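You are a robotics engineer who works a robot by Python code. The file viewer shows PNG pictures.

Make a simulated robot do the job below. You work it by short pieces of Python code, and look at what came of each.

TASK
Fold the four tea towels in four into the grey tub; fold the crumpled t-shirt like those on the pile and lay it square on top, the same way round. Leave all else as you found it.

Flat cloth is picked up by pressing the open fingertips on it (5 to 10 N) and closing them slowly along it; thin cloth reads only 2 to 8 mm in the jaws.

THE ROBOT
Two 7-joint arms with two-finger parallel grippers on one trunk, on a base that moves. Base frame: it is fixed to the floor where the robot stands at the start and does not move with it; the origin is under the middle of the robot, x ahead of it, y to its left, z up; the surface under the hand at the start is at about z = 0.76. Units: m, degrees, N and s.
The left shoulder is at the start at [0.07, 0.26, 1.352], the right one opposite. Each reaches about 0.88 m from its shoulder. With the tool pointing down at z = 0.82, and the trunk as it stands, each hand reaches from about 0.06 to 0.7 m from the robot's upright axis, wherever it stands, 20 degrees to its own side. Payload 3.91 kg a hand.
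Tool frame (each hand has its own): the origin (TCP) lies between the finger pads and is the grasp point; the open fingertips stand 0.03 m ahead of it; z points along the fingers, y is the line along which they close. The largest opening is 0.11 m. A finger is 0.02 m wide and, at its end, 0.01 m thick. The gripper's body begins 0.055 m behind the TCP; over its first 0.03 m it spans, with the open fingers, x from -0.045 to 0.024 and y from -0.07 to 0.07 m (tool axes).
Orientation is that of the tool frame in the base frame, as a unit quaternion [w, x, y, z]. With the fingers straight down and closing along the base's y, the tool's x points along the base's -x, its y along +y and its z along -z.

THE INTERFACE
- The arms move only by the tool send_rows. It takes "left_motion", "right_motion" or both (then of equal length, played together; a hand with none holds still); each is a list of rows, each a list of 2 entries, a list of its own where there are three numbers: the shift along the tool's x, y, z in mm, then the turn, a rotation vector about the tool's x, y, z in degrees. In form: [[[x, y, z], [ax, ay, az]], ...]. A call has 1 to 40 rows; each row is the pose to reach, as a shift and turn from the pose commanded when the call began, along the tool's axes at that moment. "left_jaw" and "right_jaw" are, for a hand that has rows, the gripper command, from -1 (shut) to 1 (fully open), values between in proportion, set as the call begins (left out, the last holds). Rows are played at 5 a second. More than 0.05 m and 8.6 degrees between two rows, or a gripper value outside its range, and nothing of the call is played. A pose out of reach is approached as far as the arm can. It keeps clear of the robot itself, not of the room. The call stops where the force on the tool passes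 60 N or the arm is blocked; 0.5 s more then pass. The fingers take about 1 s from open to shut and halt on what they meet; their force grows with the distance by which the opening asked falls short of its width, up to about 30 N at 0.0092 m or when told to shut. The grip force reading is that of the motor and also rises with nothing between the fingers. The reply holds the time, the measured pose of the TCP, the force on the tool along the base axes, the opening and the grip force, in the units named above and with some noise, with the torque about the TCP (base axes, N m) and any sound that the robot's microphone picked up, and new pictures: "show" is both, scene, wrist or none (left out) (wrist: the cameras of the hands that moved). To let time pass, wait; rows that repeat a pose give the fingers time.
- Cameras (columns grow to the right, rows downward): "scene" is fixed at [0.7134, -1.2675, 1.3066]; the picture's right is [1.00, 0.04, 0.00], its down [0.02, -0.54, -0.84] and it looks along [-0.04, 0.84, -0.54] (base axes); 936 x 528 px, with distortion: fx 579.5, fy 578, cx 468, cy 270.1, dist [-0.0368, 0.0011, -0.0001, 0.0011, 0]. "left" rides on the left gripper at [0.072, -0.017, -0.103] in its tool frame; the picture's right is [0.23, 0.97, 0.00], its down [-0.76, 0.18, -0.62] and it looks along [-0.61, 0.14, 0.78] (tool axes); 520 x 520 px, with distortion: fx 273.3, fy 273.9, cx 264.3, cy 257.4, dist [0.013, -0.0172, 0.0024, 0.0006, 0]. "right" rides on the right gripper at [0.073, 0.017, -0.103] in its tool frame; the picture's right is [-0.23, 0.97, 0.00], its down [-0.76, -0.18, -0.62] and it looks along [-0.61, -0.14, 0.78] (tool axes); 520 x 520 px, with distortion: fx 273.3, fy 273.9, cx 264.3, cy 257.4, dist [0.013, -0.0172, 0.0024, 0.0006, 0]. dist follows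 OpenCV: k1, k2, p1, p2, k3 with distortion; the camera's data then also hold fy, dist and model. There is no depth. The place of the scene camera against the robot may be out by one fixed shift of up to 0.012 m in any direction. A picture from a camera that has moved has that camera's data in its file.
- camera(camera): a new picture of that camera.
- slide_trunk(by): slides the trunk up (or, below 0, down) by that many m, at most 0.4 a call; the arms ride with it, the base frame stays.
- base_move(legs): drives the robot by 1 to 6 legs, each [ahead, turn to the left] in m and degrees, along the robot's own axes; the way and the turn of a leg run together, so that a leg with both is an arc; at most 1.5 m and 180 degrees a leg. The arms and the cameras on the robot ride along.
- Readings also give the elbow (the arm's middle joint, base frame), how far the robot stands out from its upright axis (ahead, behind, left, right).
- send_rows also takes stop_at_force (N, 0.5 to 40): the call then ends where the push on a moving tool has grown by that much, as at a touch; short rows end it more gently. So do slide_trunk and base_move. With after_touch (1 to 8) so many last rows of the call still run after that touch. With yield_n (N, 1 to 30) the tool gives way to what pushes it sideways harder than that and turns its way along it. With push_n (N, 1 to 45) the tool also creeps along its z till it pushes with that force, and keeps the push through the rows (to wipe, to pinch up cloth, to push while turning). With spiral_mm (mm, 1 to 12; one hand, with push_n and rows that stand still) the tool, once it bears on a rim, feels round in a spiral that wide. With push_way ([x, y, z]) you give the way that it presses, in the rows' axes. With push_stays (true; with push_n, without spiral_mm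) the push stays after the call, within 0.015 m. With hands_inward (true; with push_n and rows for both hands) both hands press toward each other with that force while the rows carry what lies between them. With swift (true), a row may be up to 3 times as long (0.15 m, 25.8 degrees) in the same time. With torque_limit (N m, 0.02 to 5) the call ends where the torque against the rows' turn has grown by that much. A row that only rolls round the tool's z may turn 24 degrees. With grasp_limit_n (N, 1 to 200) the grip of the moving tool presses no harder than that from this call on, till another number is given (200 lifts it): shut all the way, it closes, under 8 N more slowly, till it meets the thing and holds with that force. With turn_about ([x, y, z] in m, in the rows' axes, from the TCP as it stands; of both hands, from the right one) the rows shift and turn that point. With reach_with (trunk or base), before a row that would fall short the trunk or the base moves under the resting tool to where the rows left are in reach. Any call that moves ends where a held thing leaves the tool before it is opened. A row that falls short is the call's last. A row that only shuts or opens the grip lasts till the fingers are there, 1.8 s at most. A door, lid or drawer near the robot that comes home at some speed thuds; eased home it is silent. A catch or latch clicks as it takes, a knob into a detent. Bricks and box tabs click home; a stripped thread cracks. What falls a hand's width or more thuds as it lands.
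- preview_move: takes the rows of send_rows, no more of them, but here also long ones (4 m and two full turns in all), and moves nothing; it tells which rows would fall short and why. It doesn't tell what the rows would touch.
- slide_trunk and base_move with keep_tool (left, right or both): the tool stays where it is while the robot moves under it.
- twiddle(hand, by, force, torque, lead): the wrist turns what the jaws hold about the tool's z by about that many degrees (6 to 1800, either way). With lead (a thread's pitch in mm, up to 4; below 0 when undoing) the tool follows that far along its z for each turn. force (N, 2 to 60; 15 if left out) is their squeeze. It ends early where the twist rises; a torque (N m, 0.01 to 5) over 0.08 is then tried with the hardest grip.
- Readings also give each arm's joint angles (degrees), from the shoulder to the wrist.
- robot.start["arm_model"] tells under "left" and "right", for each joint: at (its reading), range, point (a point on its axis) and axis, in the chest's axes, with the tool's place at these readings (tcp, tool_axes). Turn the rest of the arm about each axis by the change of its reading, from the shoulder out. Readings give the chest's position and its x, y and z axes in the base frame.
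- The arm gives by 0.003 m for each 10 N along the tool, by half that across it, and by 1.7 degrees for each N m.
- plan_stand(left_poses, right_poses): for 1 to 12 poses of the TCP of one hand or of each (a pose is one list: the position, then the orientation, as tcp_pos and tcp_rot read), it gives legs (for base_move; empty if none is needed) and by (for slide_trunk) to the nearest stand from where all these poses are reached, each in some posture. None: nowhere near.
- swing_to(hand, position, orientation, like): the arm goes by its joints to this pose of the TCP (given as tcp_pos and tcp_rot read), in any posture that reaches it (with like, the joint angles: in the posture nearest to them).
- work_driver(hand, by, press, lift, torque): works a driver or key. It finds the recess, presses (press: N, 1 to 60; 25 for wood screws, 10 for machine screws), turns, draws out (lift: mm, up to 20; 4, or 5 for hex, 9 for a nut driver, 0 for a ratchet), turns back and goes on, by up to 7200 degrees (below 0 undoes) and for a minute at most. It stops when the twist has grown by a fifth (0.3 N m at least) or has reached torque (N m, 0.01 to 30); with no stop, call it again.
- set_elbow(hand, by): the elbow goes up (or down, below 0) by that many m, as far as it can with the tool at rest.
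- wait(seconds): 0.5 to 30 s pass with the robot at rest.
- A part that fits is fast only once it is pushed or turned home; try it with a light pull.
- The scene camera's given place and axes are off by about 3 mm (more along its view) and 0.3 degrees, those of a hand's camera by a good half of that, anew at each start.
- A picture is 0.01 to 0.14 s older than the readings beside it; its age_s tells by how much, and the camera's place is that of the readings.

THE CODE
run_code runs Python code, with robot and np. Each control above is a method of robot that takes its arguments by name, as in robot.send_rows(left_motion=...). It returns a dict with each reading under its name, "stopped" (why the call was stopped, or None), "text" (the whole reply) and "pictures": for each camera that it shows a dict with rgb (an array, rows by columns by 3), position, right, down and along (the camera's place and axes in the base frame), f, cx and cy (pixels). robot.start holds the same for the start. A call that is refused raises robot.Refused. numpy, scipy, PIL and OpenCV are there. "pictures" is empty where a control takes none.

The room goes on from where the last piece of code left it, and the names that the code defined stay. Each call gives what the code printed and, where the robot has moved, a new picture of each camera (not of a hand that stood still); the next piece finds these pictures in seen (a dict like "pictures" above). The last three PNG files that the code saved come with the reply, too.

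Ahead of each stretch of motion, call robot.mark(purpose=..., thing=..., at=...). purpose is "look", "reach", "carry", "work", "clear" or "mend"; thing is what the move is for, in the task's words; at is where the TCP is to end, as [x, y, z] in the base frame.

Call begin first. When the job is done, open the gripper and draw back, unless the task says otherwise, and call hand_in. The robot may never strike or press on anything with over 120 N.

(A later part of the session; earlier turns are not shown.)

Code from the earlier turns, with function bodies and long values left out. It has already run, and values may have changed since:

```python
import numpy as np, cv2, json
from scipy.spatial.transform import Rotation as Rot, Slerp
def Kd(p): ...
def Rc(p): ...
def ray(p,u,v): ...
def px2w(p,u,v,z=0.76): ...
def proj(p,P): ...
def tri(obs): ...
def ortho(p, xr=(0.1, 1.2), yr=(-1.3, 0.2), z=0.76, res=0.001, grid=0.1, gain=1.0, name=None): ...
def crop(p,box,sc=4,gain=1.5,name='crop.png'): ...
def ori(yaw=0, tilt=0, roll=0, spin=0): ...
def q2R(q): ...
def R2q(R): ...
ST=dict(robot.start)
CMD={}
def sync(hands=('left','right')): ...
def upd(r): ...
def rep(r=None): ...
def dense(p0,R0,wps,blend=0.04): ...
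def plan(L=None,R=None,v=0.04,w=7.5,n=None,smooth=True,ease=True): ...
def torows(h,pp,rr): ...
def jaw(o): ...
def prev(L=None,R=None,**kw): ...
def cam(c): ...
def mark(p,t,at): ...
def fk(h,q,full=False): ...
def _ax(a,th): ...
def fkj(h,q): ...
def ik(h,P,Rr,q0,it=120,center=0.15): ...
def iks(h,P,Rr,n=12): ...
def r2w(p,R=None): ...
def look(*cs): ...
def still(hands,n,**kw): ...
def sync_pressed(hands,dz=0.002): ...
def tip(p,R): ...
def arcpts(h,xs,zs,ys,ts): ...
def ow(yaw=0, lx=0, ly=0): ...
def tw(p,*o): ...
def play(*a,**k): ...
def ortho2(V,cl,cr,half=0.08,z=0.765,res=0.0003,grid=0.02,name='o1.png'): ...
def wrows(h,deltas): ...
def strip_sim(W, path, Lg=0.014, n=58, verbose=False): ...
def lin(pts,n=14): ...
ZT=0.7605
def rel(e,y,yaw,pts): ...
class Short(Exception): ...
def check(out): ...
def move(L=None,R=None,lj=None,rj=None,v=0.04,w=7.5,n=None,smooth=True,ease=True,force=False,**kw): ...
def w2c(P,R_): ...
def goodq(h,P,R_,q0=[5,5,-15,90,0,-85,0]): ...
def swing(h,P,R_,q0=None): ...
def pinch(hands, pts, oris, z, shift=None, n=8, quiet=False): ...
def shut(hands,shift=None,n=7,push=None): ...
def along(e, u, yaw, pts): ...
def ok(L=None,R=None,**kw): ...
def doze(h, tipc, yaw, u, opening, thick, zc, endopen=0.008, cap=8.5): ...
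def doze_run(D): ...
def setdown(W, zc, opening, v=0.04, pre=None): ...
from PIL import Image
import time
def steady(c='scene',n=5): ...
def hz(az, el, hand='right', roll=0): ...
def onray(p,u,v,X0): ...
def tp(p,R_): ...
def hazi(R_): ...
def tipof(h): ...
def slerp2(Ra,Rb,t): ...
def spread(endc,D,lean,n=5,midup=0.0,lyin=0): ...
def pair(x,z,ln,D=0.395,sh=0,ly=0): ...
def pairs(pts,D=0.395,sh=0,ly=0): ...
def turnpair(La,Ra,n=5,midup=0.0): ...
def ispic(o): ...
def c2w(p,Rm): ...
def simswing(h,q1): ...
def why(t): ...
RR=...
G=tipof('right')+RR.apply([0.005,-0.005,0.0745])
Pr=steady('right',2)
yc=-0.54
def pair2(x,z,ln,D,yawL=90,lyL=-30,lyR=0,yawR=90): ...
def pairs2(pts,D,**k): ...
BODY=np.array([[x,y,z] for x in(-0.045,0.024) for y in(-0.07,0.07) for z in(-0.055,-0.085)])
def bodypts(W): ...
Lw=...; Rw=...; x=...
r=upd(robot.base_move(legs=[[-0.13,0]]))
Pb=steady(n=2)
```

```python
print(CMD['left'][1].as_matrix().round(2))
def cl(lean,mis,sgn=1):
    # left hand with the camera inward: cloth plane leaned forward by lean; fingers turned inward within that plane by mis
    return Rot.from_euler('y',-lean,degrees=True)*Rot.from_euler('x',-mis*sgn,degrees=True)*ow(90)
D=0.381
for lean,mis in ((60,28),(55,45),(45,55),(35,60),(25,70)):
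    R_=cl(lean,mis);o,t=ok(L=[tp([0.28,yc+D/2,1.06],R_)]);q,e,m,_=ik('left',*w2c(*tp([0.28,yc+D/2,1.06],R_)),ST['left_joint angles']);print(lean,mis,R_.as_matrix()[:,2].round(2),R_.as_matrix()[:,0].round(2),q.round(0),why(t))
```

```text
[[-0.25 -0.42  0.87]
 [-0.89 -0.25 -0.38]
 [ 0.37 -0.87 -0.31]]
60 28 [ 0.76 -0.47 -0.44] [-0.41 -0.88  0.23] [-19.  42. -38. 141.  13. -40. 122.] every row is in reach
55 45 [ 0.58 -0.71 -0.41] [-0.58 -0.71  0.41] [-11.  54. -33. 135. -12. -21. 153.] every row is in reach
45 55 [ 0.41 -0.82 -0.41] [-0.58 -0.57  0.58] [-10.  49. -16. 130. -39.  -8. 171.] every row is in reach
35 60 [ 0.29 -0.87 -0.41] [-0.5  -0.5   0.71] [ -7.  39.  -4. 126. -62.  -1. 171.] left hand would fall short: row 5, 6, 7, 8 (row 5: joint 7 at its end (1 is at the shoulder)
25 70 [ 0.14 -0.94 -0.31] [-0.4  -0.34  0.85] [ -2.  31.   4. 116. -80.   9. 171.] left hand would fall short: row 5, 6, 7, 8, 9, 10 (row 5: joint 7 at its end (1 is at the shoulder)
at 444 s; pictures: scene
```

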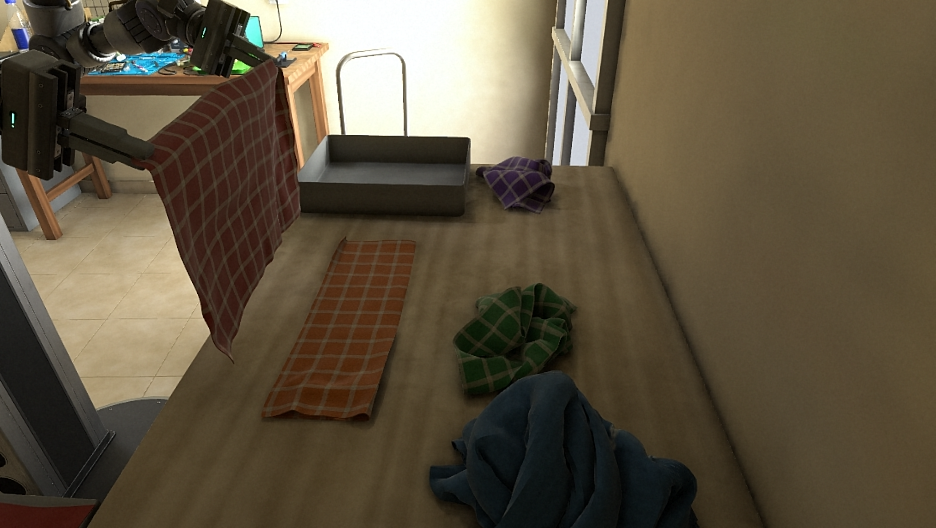

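```python
yc=-0.565
def pairs3(pts,D):
    return [tp([x,yc+D/2,z],cl(l,m)) for x,z,l,m in pts],[tw([x,yc-D/2,z],90,l) for x,z,l,m in pts]
L2,R2=pairs3([(0.285,1.06,60,45),(0.265,0.96,48,50),(0.31,0.915,38,50),(0.40,0.90,30,48),(0.47,0.88,26,42)],0.381)
print(why(ok(L=L2,R=R2)[1]),[bodypts(w)[:,2].min().round(3) for w in L2])
mark('mend','red tea towel, first fold',L2[-1][0])
r=move(L=L2,R=R2,v=0.028)
Pb=steady(n=2);V=look('left','right')
ortho(Pb,xr=(0.22,0.62),yr=(-0.85,-0.25),z=0.762,res=0.0006,grid=0.05,gain=1.8,name='a.png');
```

```text
right hand would fall short: row 3, 4 (row 3: joint 4 at its end (1 is at the shoulder) [np.float64(1.014), np.float64(0.921), np.float64(0.888), np.float64(0.885), np.float64(0.879)]
Traceback (most recent call last):
  File "code167", line 7, in <module>
    r=move(L=L2,R=R2,v=0.028)
  File "code49", line 13, in move
    if 'every row is in reach' not in t: raise Short(t)
                                         ^^^^^^^^^^^^^^
Short: right hand would fall short: row 4 (row 4: joint 4 at its end (1 is at the shoulder); short by 0.017 m and 2.0 degrees; another posture of the arm reaches the last pose; with reach_with the robot looks for a place from which the rows are in reach)
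at 444 s; pictures: scene
```

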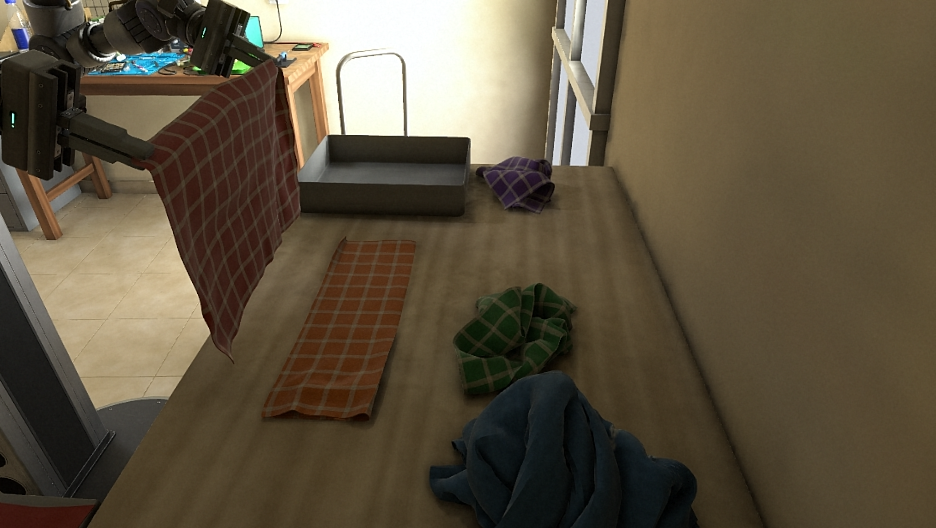

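```python
L2,R2=pairs3([(0.285,1.045,68,42),(0.265,0.96,52,50),(0.31,0.915,38,50),(0.40,0.90,30,48),(0.47,0.88,26,42)],0.381)
mark('mend','red tea towel, first fold',L2[-1][0])
r=move(L=L2,R=R2,v=0.028)
Pb=steady(n=2);V=look('left','right')
ortho(Pb,xr=(0.22,0.62),yr=(-0.85,-0.25),z=0.762,res=0.0006,grid=0.05,gain=1.8,name='a.png');
```

```text
t 447.4 stopped None base [-0.0934, -0.508, -0.3] chest z 1.4218
  left [ 0.4576 -0.3548  0.902 ] z [ 0.32 -0.67 -0.67] F [1.3, 0.1, 1.1] open 0.0025 g 14.0 q [24.1, 23.3, -28.5, 72.0, -54.7, -14.9, 161.9] el [0.148, -0.111, 1.11]
  right [ 0.4546 -0.7551  0.9087] z [ 0.44 -0.   -0.9 ] F [0.0, 1.0, 0.0] open 0.0021 g 29.7 q [13.4, 16.3, -15.3, 91.1, -37.4, -70.5, -35.1] el [0.093, -0.865, 1.073]
at 448 s; pictures: scene, right, left, a.png
```

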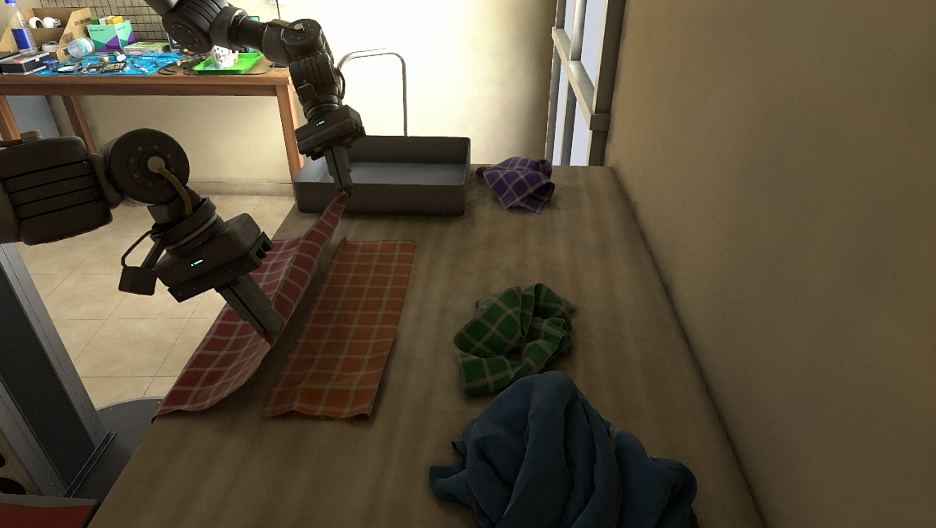

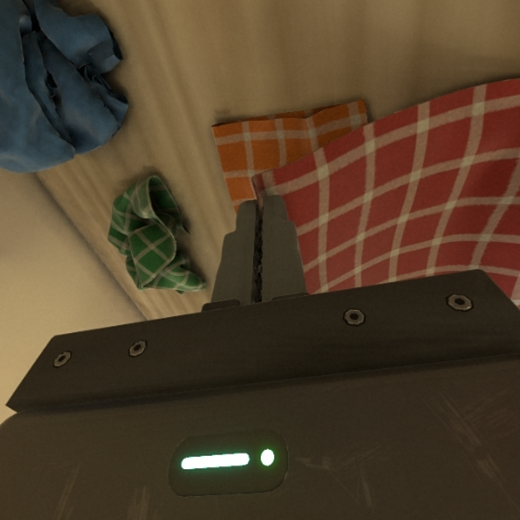

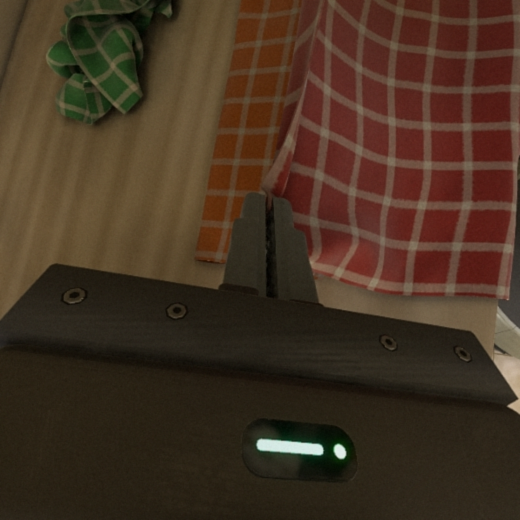

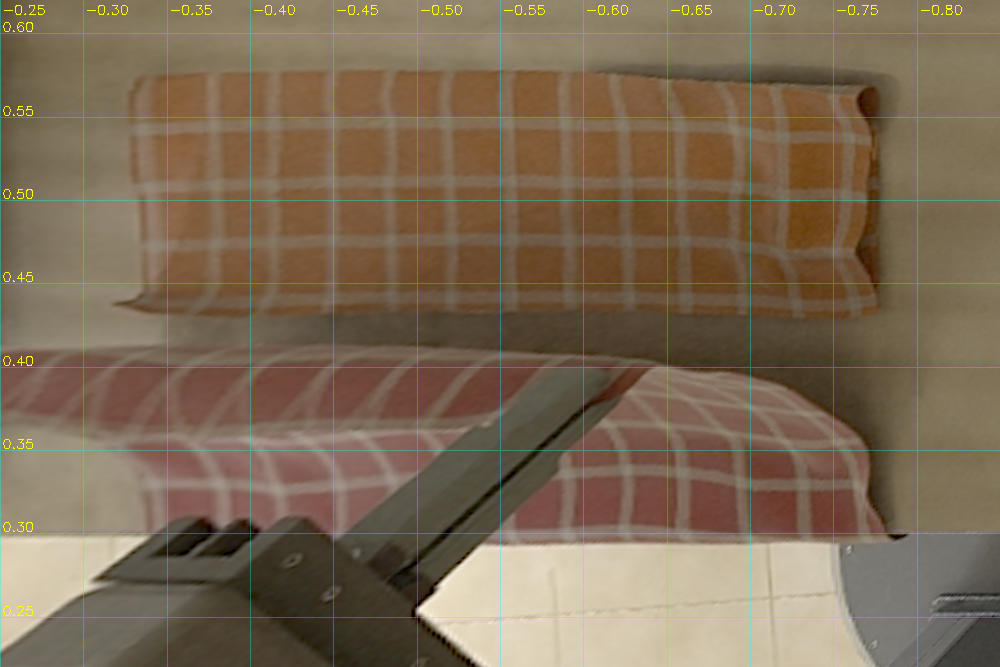

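```python
e=0.316
L2,R2=pairs3([(e+0.18,0.872,26,40),(e+0.125,ZT+0.10,32,36),(e+0.085,ZT+0.08,40,32)],0.382)
print([bodypts(w).round(3)[np.argmin(bodypts(w)[:,2])] for w in L2])
mark('mend','red tea towel, first fold',L2[-1][0])
r=move(L=L2,R=R2,v=0.02)
Pb=steady(n=2);V=look('left','right')
a=ortho(V['left'],xr=(0.26,0.52),yr=(-0.52,-0.30),z=0.762,res=0.0004,grid=0.02,gain=1.6)
b=ortho(V['right'],xr=(0.26,0.52),yr=(-0.85,-0.63),z=0.762,res=0.0004,grid=0.02,gain=1.6)
Image.fromarray(np.hstack([a,b])).save('a.png')
```

```text
[array([ 0.417, -0.285,  0.874]), array([ 0.359, -0.288,  0.859]), array([ 0.316, -0.291,  0.832])]
t 450.2 stopped None base [-0.0934, -0.508, -0.3] chest z 1.4218
  left [ 0.3823 -0.3579  0.8617] z [ 0.54 -0.54 -0.65] F [1.4, -1.4, 0.9] open 0.0025 g 13.7 q [3.7, 24.1, -29.7, 89.6, -27.1, -23.4, 143.5] el [0.029, -0.106, 1.073]
  right [ 0.3793 -0.7558  0.8651] z [ 0.64  0.   -0.76] F [0.6, 2.0, -0.4] open 0.0021 g 29.6 q [3.9, 31.3, -45.9, 99.0, 12.3, -52.4, -46.6] el [0.024, -0.945, 1.089]
at 451 s; pictures: scene, right, left, a.png
```

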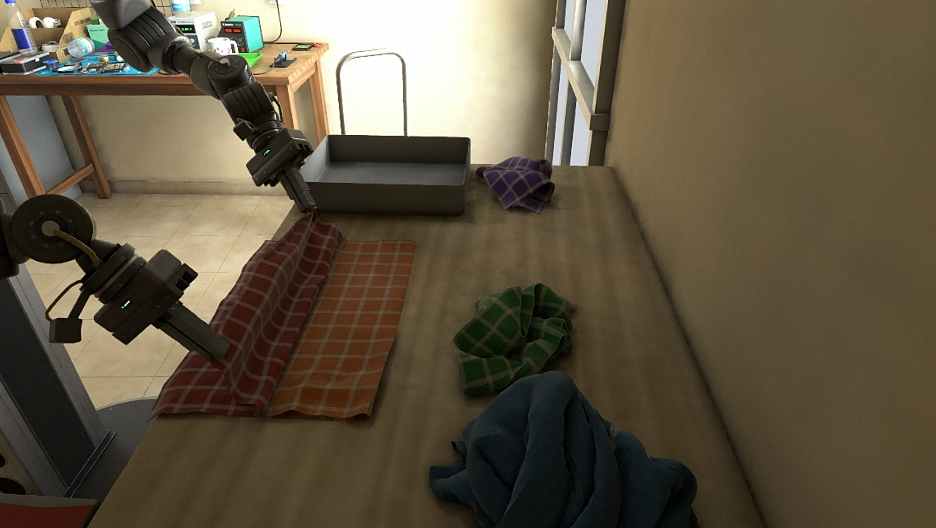

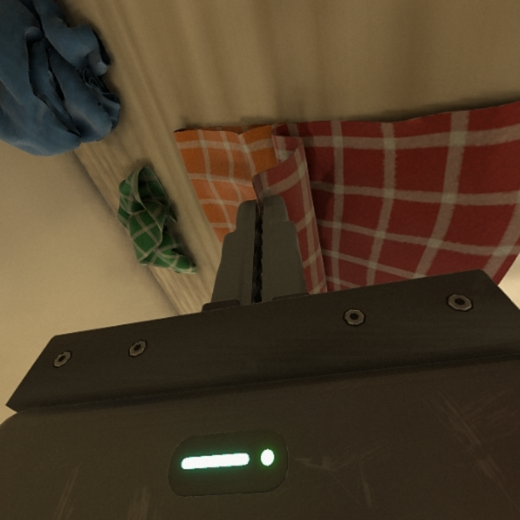

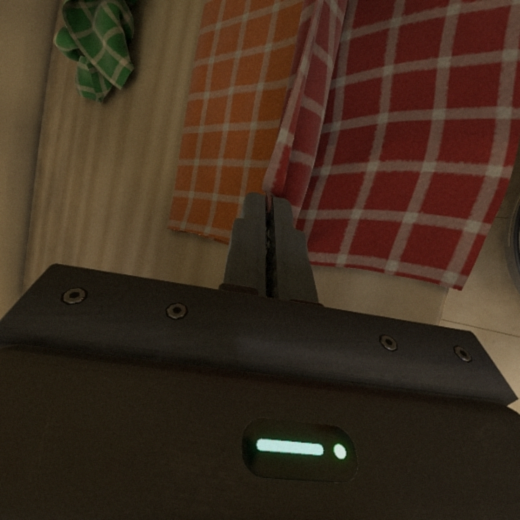

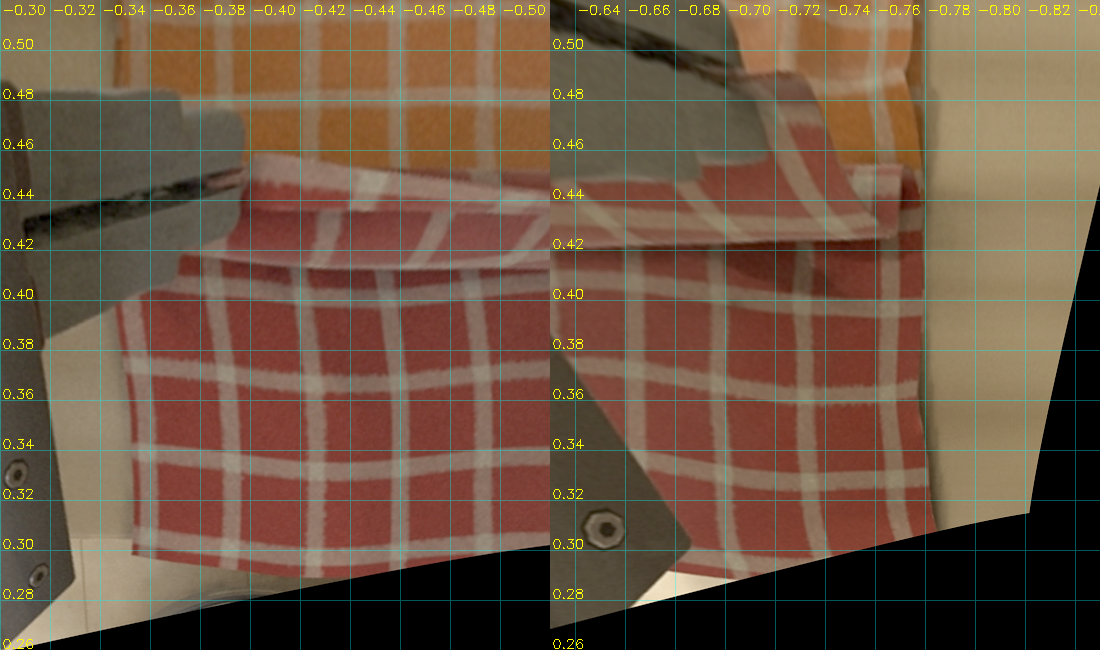

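```python
yc=-0.569
L2,R2=pairs3([(0.365,ZT+0.07,43,30),(0.33,ZT+0.042,46,28),(0.308,ZT+0.017,48,25)],0.382)
print([bodypts(w).round(3)[np.argmin(bodypts(w)[:,2])] for w in L2])
mark('mend','red tea towel, first fold',L2[-1][0])
r=move(L=L2,R=R2,v=0.016,quiet=True);print(r['left_contact_force'],r['right_contact_force'])
mark('clear','red tea towel',[0.26,-0.36,0.83])
r=still(('left','right'),2,left_jaw=jaw(0.016),right_jaw=jaw(0.016))
Lw=[tp([0.28,-0.362,ZT+0.03],cl(48,25)),tw([0.31,-0.335,ZT+0.10],55,20,-12)]
Rw=[tw([0.275,-0.762,ZT+0.025],90,48),tw([0.31,-0.785,ZT+0.10],55,20,4)]
r=move(L=Lw,R=Rw,v=0.03,quiet=True)
Pb=steady(n=2);V=look('left','right')
ortho(Pb,xr=(0.22,0.62),yr=(-0.85,-0.25),z=0.764,res=0.0006,grid=0.05,gain=1.8,name='a.png');
```

```text
[array([ 0.279, -0.297,  0.82 ]), array([ 0.243, -0.298,  0.79 ]), array([ 0.218, -0.301,  0.764])]
[1.4, -1.5, 1.3] [0.5, 2.1, -0.5]
at 456 s; pictures: scene, right, left, a.png
```

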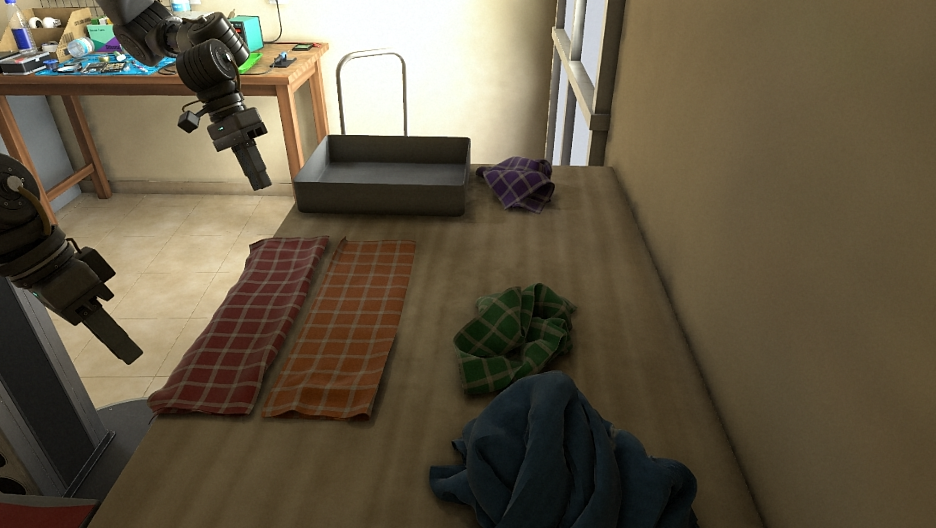

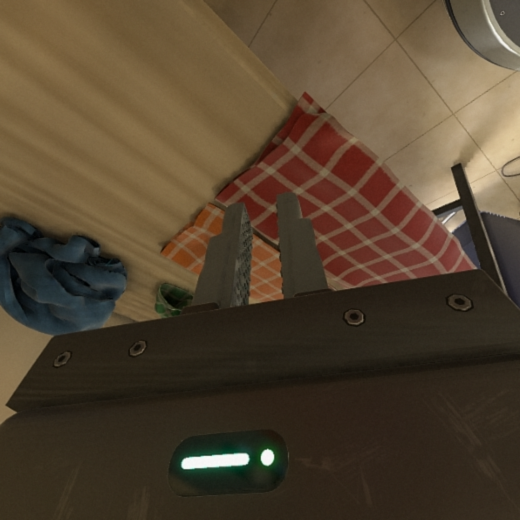

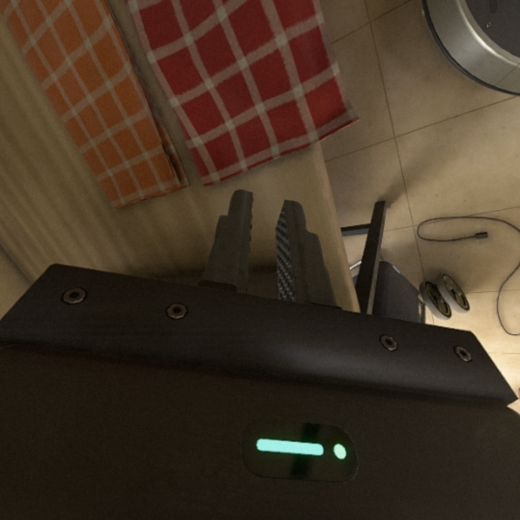

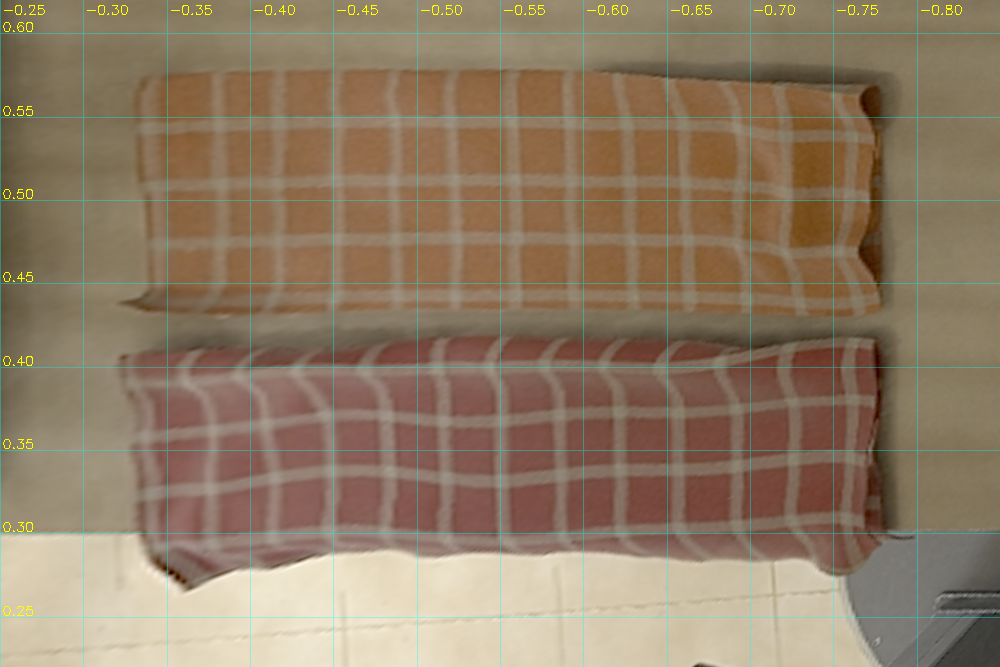

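```python
V={'left':steady('left',3),'right':steady('right',3)}
a=ortho(V['left'],xr=(0.24,0.46),yr=(-0.50,-0.30),z=0.764,res=0.0003,grid=0.02,gain=1.8)
b=ortho(V['right'],xr=(0.24,0.46),yr=(-0.82,-0.62),z=0.764,res=0.0003,grid=0.02,gain=1.8)
Image.fromarray(np.hstack([a,b])).save('a.png')
Pb=steady(n=4);crop(Pb,(130,220,350,430),5,2.0,'b.png');
```

```text
at 456 s; pictures: a.png, b.png
```

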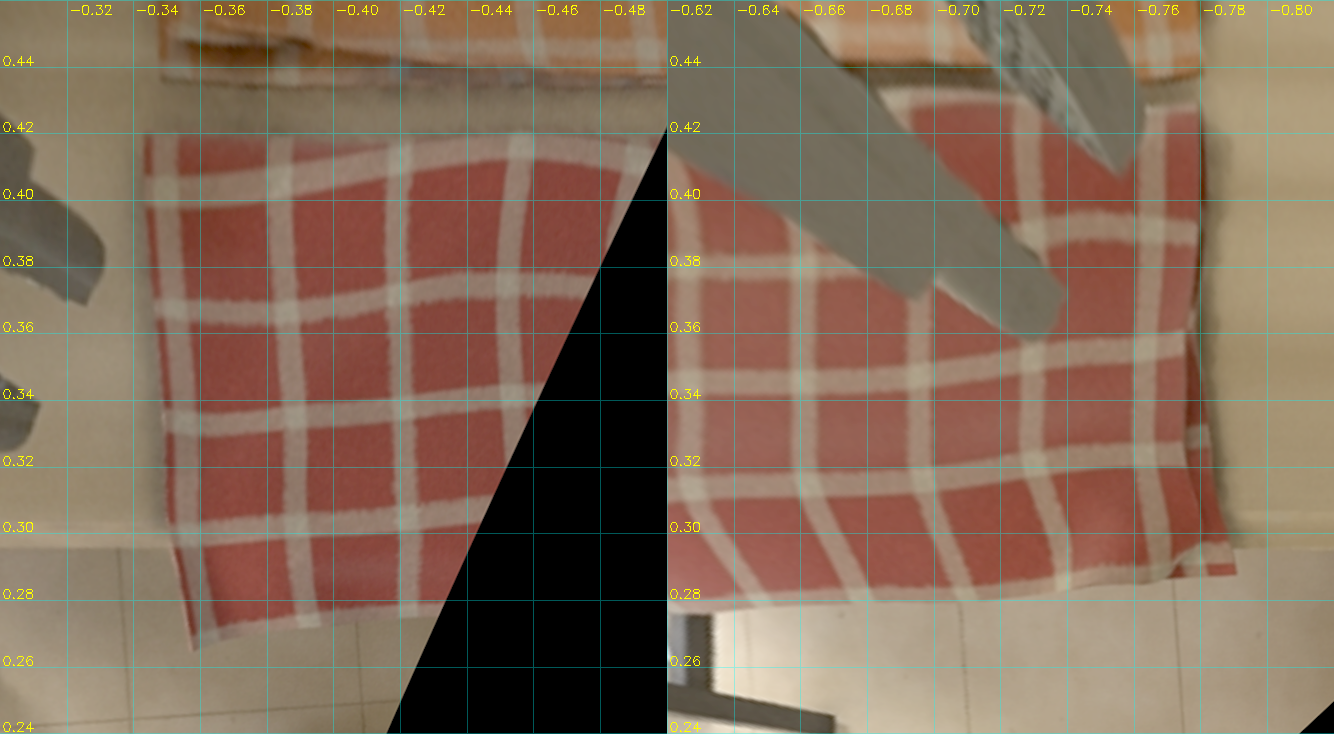

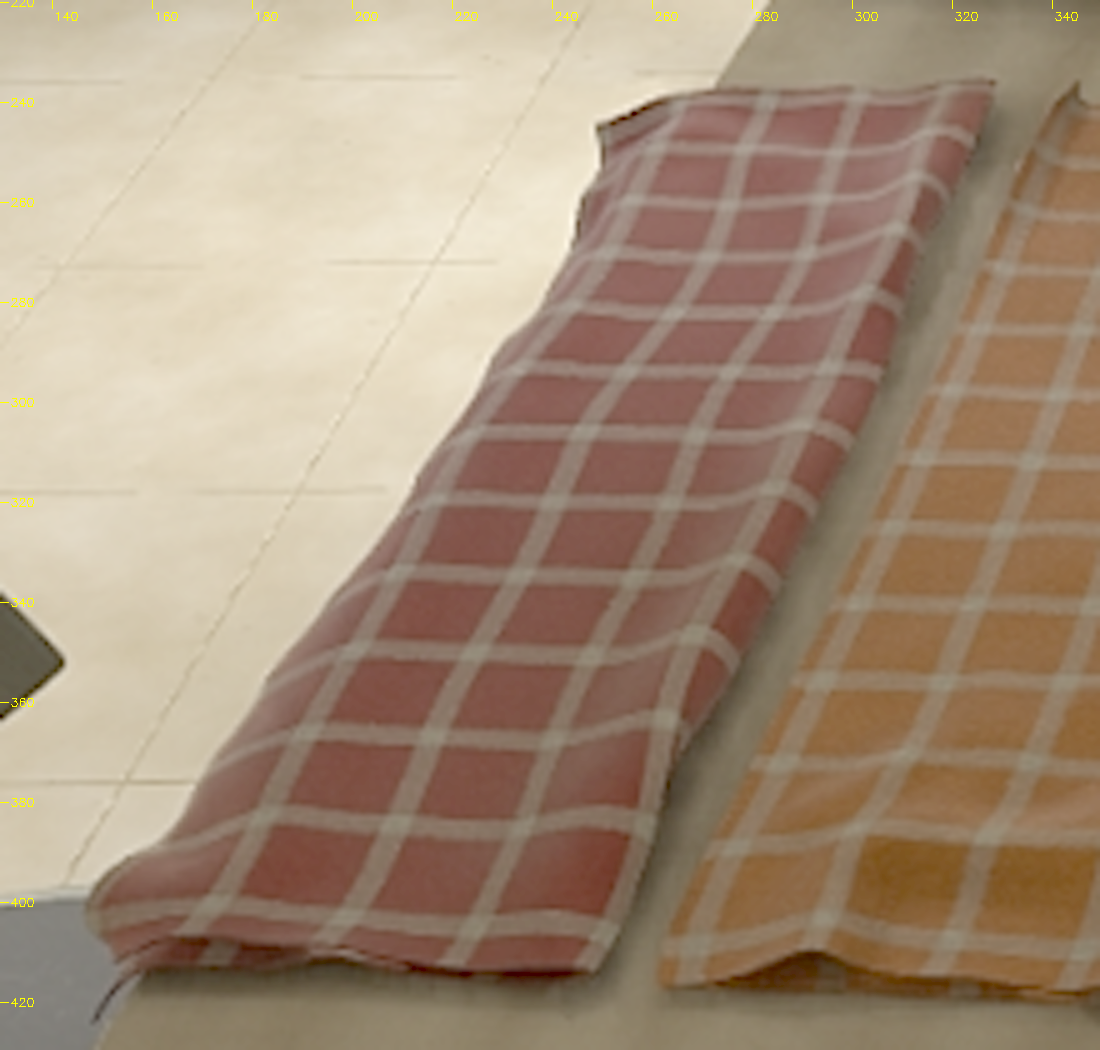

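```python
def asif(Ws,b):
    b0=ST['robot x, y, heading'];Rz=Rot.from_euler('z',b0[2]-b[2],degrees=True)
    return [(Rz.apply(np.array(P_)-[b[0],b[1],0])+[b0[0],b0[1],0],Rz*R_) for P_,R_ in Ws]
def arc(a,t,b0=None):
    b0=b0 or ST['robot x, y, heading'];th=np.radians(t);d=np.array([a*np.sinc(th/np.pi),a*(1-np.cos(th))/th if abs(th)>1e-6 else 0,0])
    d=Rot.from_euler('z',b0[2],degrees=True).apply(d);return [b0[0]+d[0],b0[1]+d[1],b0[2]+t]
def tubplan(e,zf,y=-0.10):
    L=[tw([e-0.02,y,0.95],90,15),tw([e+0.015,y,zf+0.04],90,22),tw([e+0.02,y,zf+0.011],90,27)]
    R=[tw([e+0.335,y,0.99],90,20,10),tw([e+0.32,y,0.985],90,18,8),tw([e+0.275,y,zf+0.20],90,15,5)]
    L2=[tw([e-0.01,y,zf+0.03],90,24),tw([e-0.03,y+0.02,zf+0.12],80,24),tw([e-0.17,y+0.10,zf+0.20],60,25)]
    R2=[tw([e+0.25,y,zf+0.17],90,15),tw([e+0.16,y,zf+0.14],90,20),tw([e+0.09,y,zf+0.08],90,25),tw([e+0.023,y,zf+0.018],90,28)]
    return L,R,L2,R2
L0=[tw([0.36,-0.38,0.79],0)];R0_=[tw([0.36,-0.75,0.79],0)]
for a,t in ((0.16,45),(0.16,55),(0.22,50),(0.22,58),(0.28,55),(0.16,62)):
    b=arc(a,t);L,R,L2,R2=tubplan(0.41,0.7635)
    print(a,t,np.round(b,2),why(ok(L=L0+asif(L+L2+L2[-1:]*4,b),R=R0_+asif(R+R[-1:]*3+R2,b))[1]))
```

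```text
0.16 45 [ 0.05 -0.45 44.7 ] left hand would fall short: row 15, 16, 17, 18, 19 (row 15: joint 5, 7 at its end (1 is at the shoulder)
0.16 55 [ 4.00e-02 -4.40e-01  5.47e+01] left hand would fall short: row 15, 16, 17, 18 (row 15: joint 5, 7 at its end (1 is at the shoulder)
0.22 50 [ 0.1  -0.42 49.7 ] left hand would fall short: row 14, 15, 16, 17, 18, 19 (row 14: joint 5, 7 at its end (1 is at the shoulder)
0.22 58 [ 0.09 -0.41 57.7 ] left hand would fall short: row 15, 16, 17, 18 (row 15: joint 5, 7 at its end (1 is at the shoulder)
0.28 55 [ 0.15 -0.38 54.7 ] left hand would fall short: row 13, 14, 15, 16, 17, 18 (row 13: joint 5, 7 at its end (1 is at the shoulder)
0.16 62 [ 4.00e-02 -4.30e-01  6.17e+01] left hand would fall short: row 21, 22, 23 (row 21: the arm would meet the robot's body
at 456 s; pictures: scene
```

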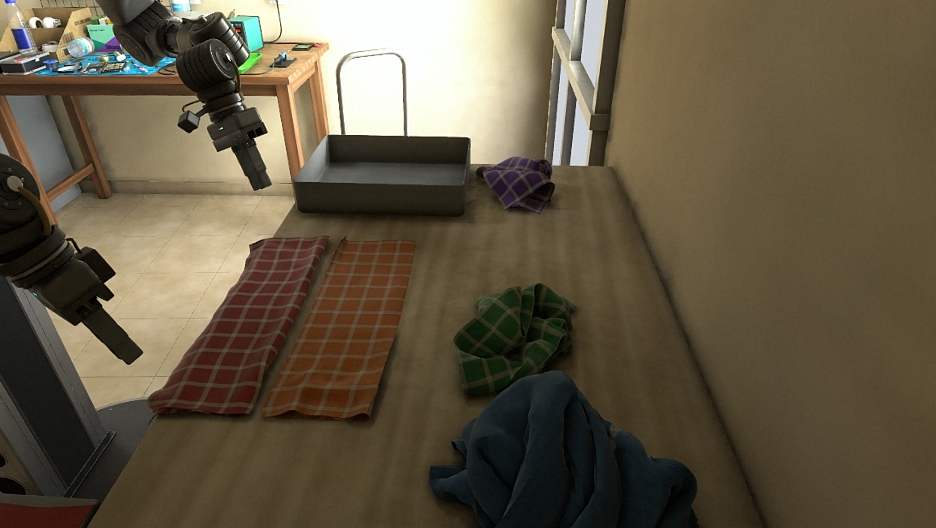

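```python
def tubplan(e,zf,y=-0.10):
    L=[tw([e-0.02,y,0.92],90,18,8),tw([e+0.015,y,zf+0.04],90,22),tw([e+0.02,y,zf+0.011],90,27)]
    R=[tw([e+0.335,y,0.98],90,20,10),tw([e+0.32,y,0.98],90,18,8),tw([e+0.275,y,zf+0.20],90,15,5)]
    L2=[tw([e-0.01,y,zf+0.03],90,22),tw([e-0.03,y+0.02,zf+0.10],85,18,10),tw([e-0.17,y+0.09,zf+0.12],75,10,20)]
    R2=[tw([e+0.25,y,zf+0.17],90,15),tw([e+0.16,y,zf+0.14],90,20),tw([e+0.09,y,zf+0.08],90,25),tw([e+0.023,y,zf+0.018],90,28)]
    return L,R,L2,R2
for a,t in ((0.16,35),(0.16,42),(0.16,50),(0.22,35),(0.22,42),(0.22,50),(0.13,48)):
    b=arc(a,t);L,R,L2,R2=tubplan(0.41,0.7635)
    print(a,t,np.round(b,2),why(ok(L=L0+asif(L,b),R=R0_+asif(R,b))[1]),'##',why(ok(L=L0+asif(L+L2+L2[-1:]*4,b),R=R0_+asif(R+R[-1:]*3+R2,b))[1]))
```

```text
0.16 35 [ 0.06 -0.46 34.7 ] every row is in reach ## right hand would fall short: row 37, 38, 39, 40 (row 37: the arm would meet the robot's body
0.16 42 [ 0.05 -0.45 41.7 ] every row is in reach ## every row is in reach
0.16 50 [ 0.05 -0.44 49.7 ] every row is in reach ## every row is in reach
0.22 35 [ 0.11 -0.44 34.7 ] every row is in reach ## right hand would fall short: row 37, 38, 39, 40 (row 37: the arm would meet the robot's body
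0.22 42 [ 0.11 -0.43 41.7 ] every row is in reach ## right hand would fall short: row 40 (row 40: the arm would meet the robot's body
0.22 50 [ 0.1  -0.42 49.7 ] every row is in reach ## every row is in reach
0.13 48 [ 2.00e-02 -4.60e-01  4.77e+01] every row is in reach ## every row is in reach
at 456 s; pictures: scene
```

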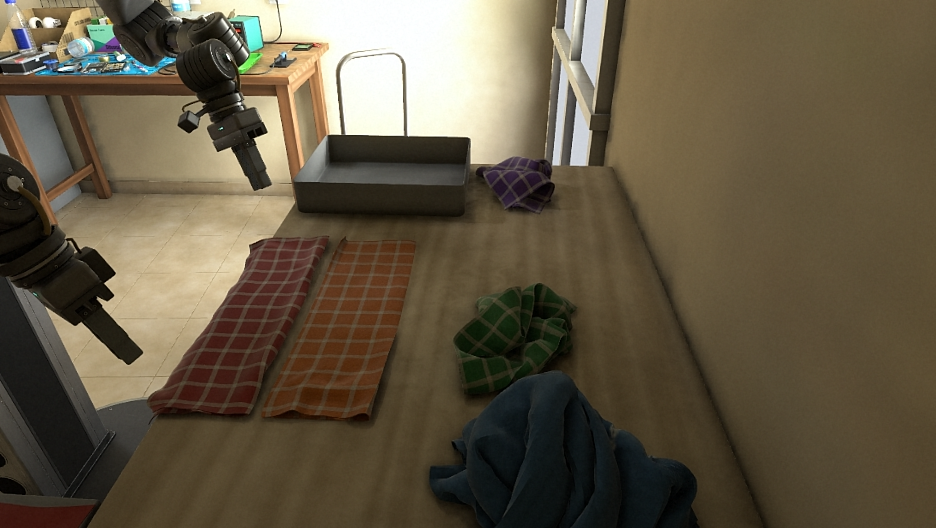

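```python
R_=ow(0)
mark('mend','red tea towel, top layer evened up',[0.414,-0.40,0.792])
r=move(L=[([0.38,-0.39,0.845],ow(15)),([0.391,-0.402,0.805],R_)],R=[([0.345,-0.775,0.865],ow(20)),([0.357,-0.766,0.83],R_)],lj=0.07,rj=0.04,quiet=True)
r=move(L=[([0.391,-0.402,0.795],R_),([0.391,-0.402,0.7905],R_)],v=0.008,quiet=True);print(r['left_contact_force'],r['left_tcp_pos'])
r=move(L=[([0.414,-0.402,0.7905],R_)],v=0.008,quiet=True);print(r['left_contact_force'],r['left_tcp_pos'])
r=move(L=[([0.412,-0.40,0.815],R_),([0.365,-0.359,0.83],R_)],lj=0.04,quiet=True)
V={'left':steady('left',2),'right':steady('right',2)};Pb=steady(n=2)
a=ortho(V['left'],xr=(0.24,0.48),yr=(-0.50,-0.30),z=0.764,res=0.0003,grid=0.02,gain=1.8)
b=ortho(V['right'],xr=(0.24,0.48),yr=(-0.82,-0.62),z=0.764,res=0.0003,grid=0.02,gain=1.8)
Image.fromarray(np.hstack([a,b])).save('a.png')
```

```text
[-0.9, 0.2, 1.3] [0.3884, -0.403, 0.7929]
[-1.0, 0.2, 0.8] [0.411, -0.4029, 0.7929]
at 463 s; pictures: scene, right, left, a.png
```

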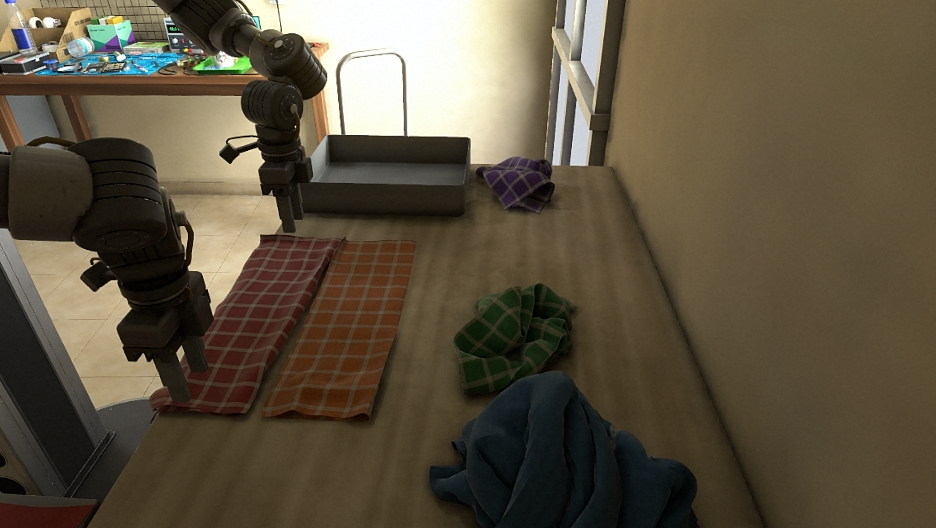

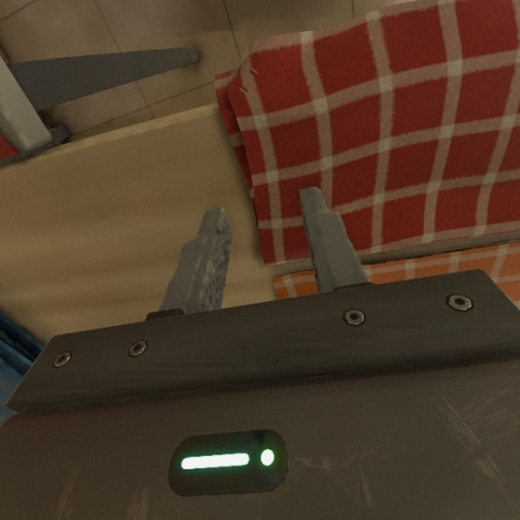

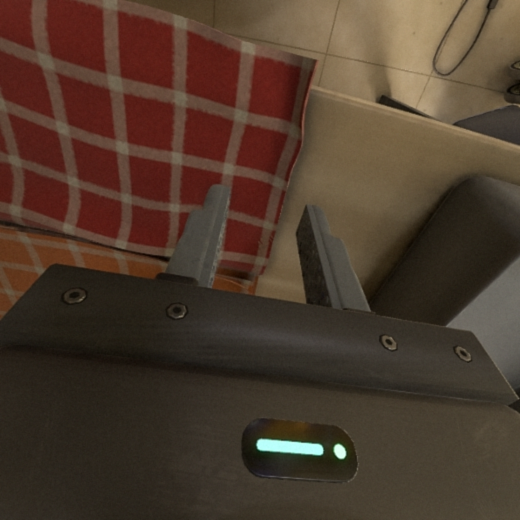

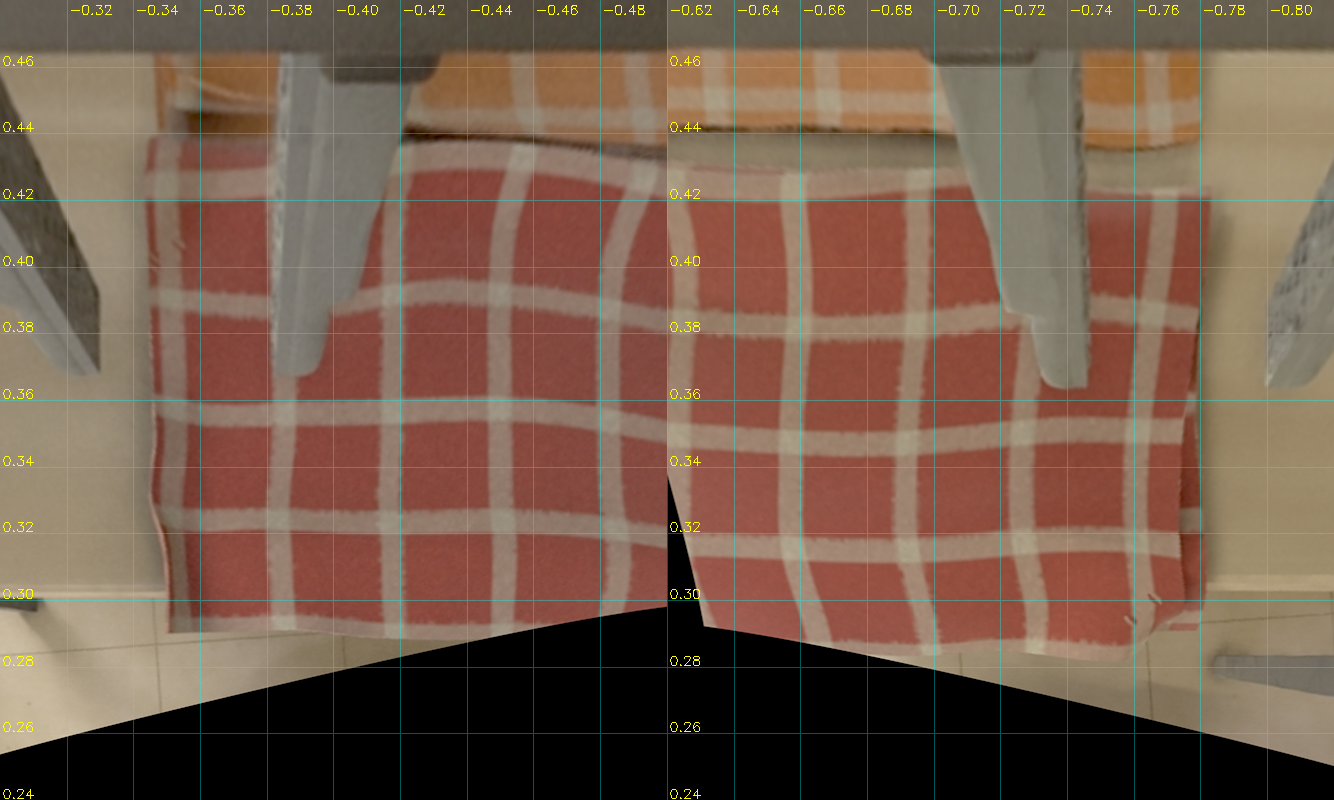

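```python
W={'left':((0.364,-0.359),0,(0,-1),0.002),'right':((0.357,-0.767),0,(0,1),0.002)}
mark('reach','both ends of the red tea towel',[0.364,-0.359,0.79])
r=setdown(W,0.7872,0.04)
r=doze_run({h:doze(h,c,y,u,0.04,th,0.7872,0.005) for h,(c,y,u,th) in W.items()})
a,b=tipof('left'),tipof('right');print(a,b)
r=move(L=[tw([a[0]+0.005,a[1],0.83],0,5,-12)],R=[tw([b[0]+0.005,b[1],0.83],0,5,12)],lj=0,rj=0,grasp_limit_n=200,v=0.03)
Pb=steady(n=2);crop(Pb,(130,190,350,430),4,2.0,'a.png');
```

```text
down left z 0.791 Fz 5.8 centre of pressure toward inner finger 0.019
  down right z 0.7914 Fz 7.0 centre of pressure toward inner finger -0.004
  shut {'left': (0.0087, 9.9, 6.8), 'right': (0.0034, 13.2, 8.4)}
[ 0.364      -0.3765      0.75746316] [ 0.357      -0.7495      0.75746316]
t 470.2 stopped None base [-0.0934, -0.508, -0.3] chest z 1.4213
  left [ 0.363  -0.3708  0.8611] z [ 0.09 -0.21 -0.97] F [0.1, 0.4, -0.1] open 0.0019 g 26.0 q [29.2, 20.3, -46.9, 81.8, -72.0, -48.2, 114.7] el [0.174, -0.137, 1.115]
  right [ 0.3571 -0.756   0.8608] z [ 0.09  0.2  -0.97] F [0.1, 0.4, -0.4] open 0.0029 g 11.5 q [30.7, 36.0, -52.8, 86.2, -66.3, -35.0, 112.0] el [0.159, -0.9689, 1.155]
at 470 s; pictures: scene, right, left, a.png
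```

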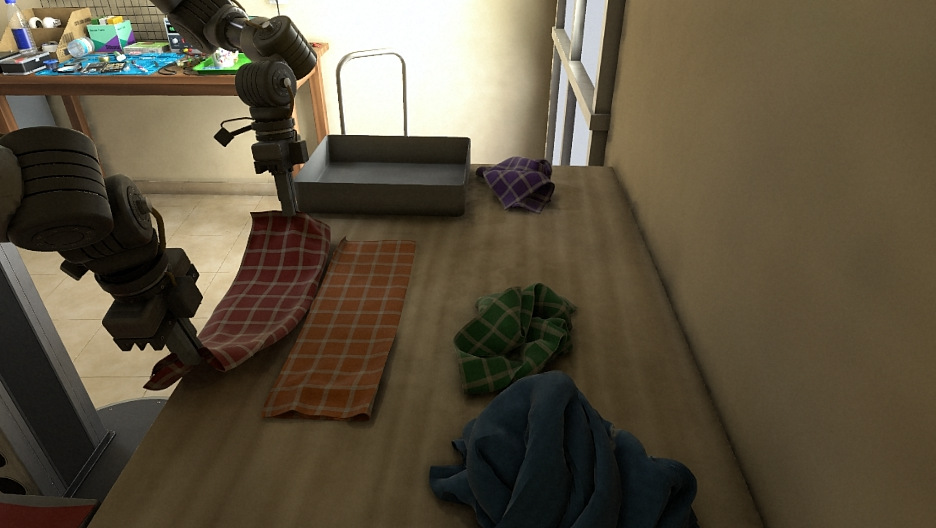

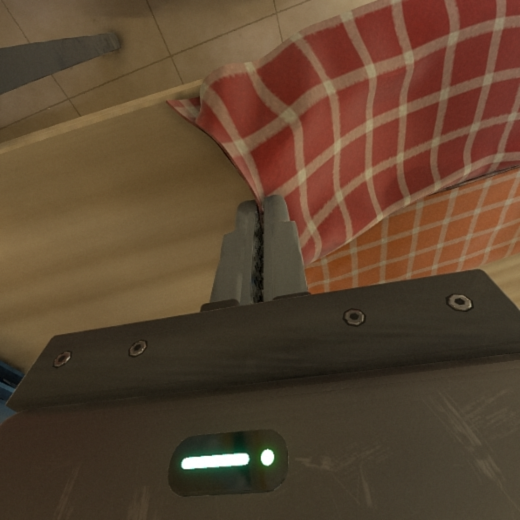

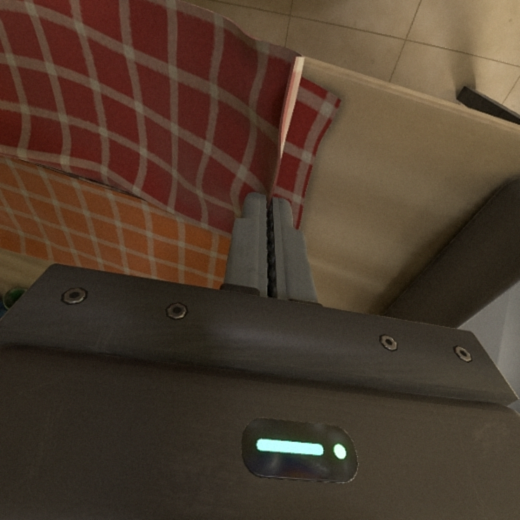

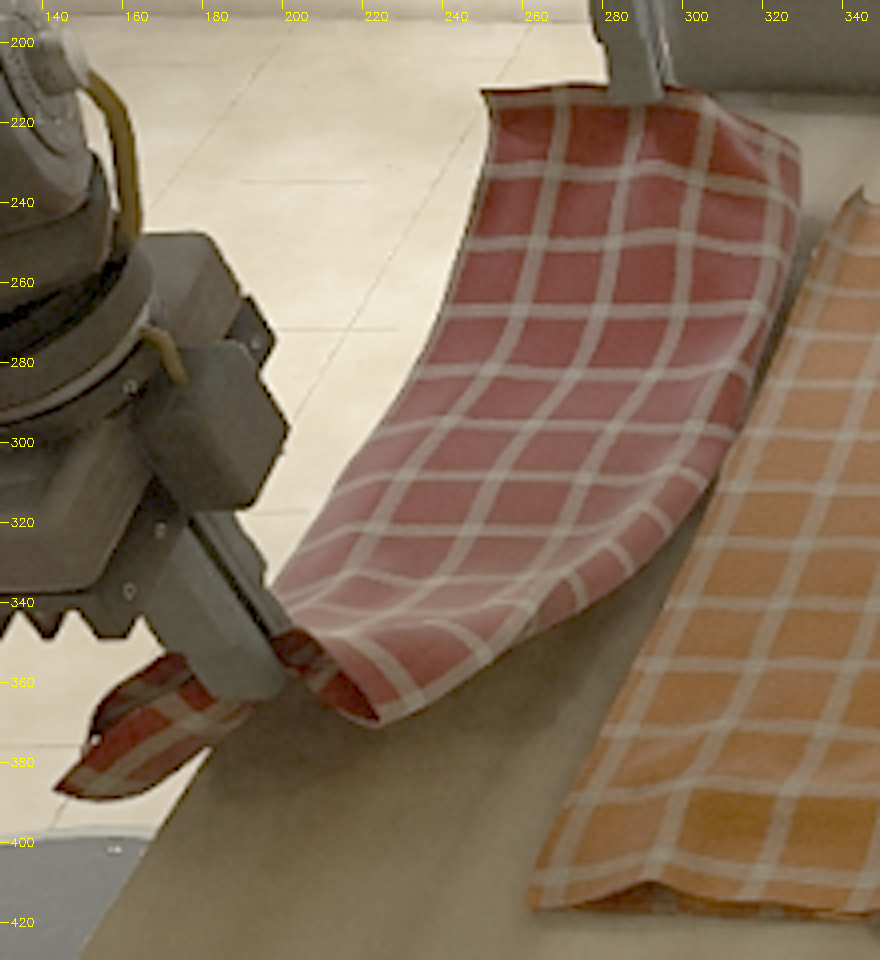

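```python
mark('mend','left end of the red tea towel',[0.364,-0.359,0.79])
r=move(L=[tw([0.364,-0.366,0.773],0,0,-22)],R=[tw([0.359,-0.752,0.80],0,3,10)],v=0.025,quiet=True)
r=still(('left',),2,left_jaw=jaw(0.02))
r=move(L=[tw([0.364,-0.335,0.782],0,0,-20),tw([0.362,-0.345,0.805],0,0,-6)],lj=0.04,v=0.03,quiet=True)
Pl=steady('left',2);Pb=steady(n=2)
ortho(Pl,xr=(0.26,0.48),yr=(-0.50,-0.28),z=0.763,res=0.0003,grid=0.02,gain=1.8,name='a.png');
```

```text
at 474 s; pictures: scene, right, left, a.png
```

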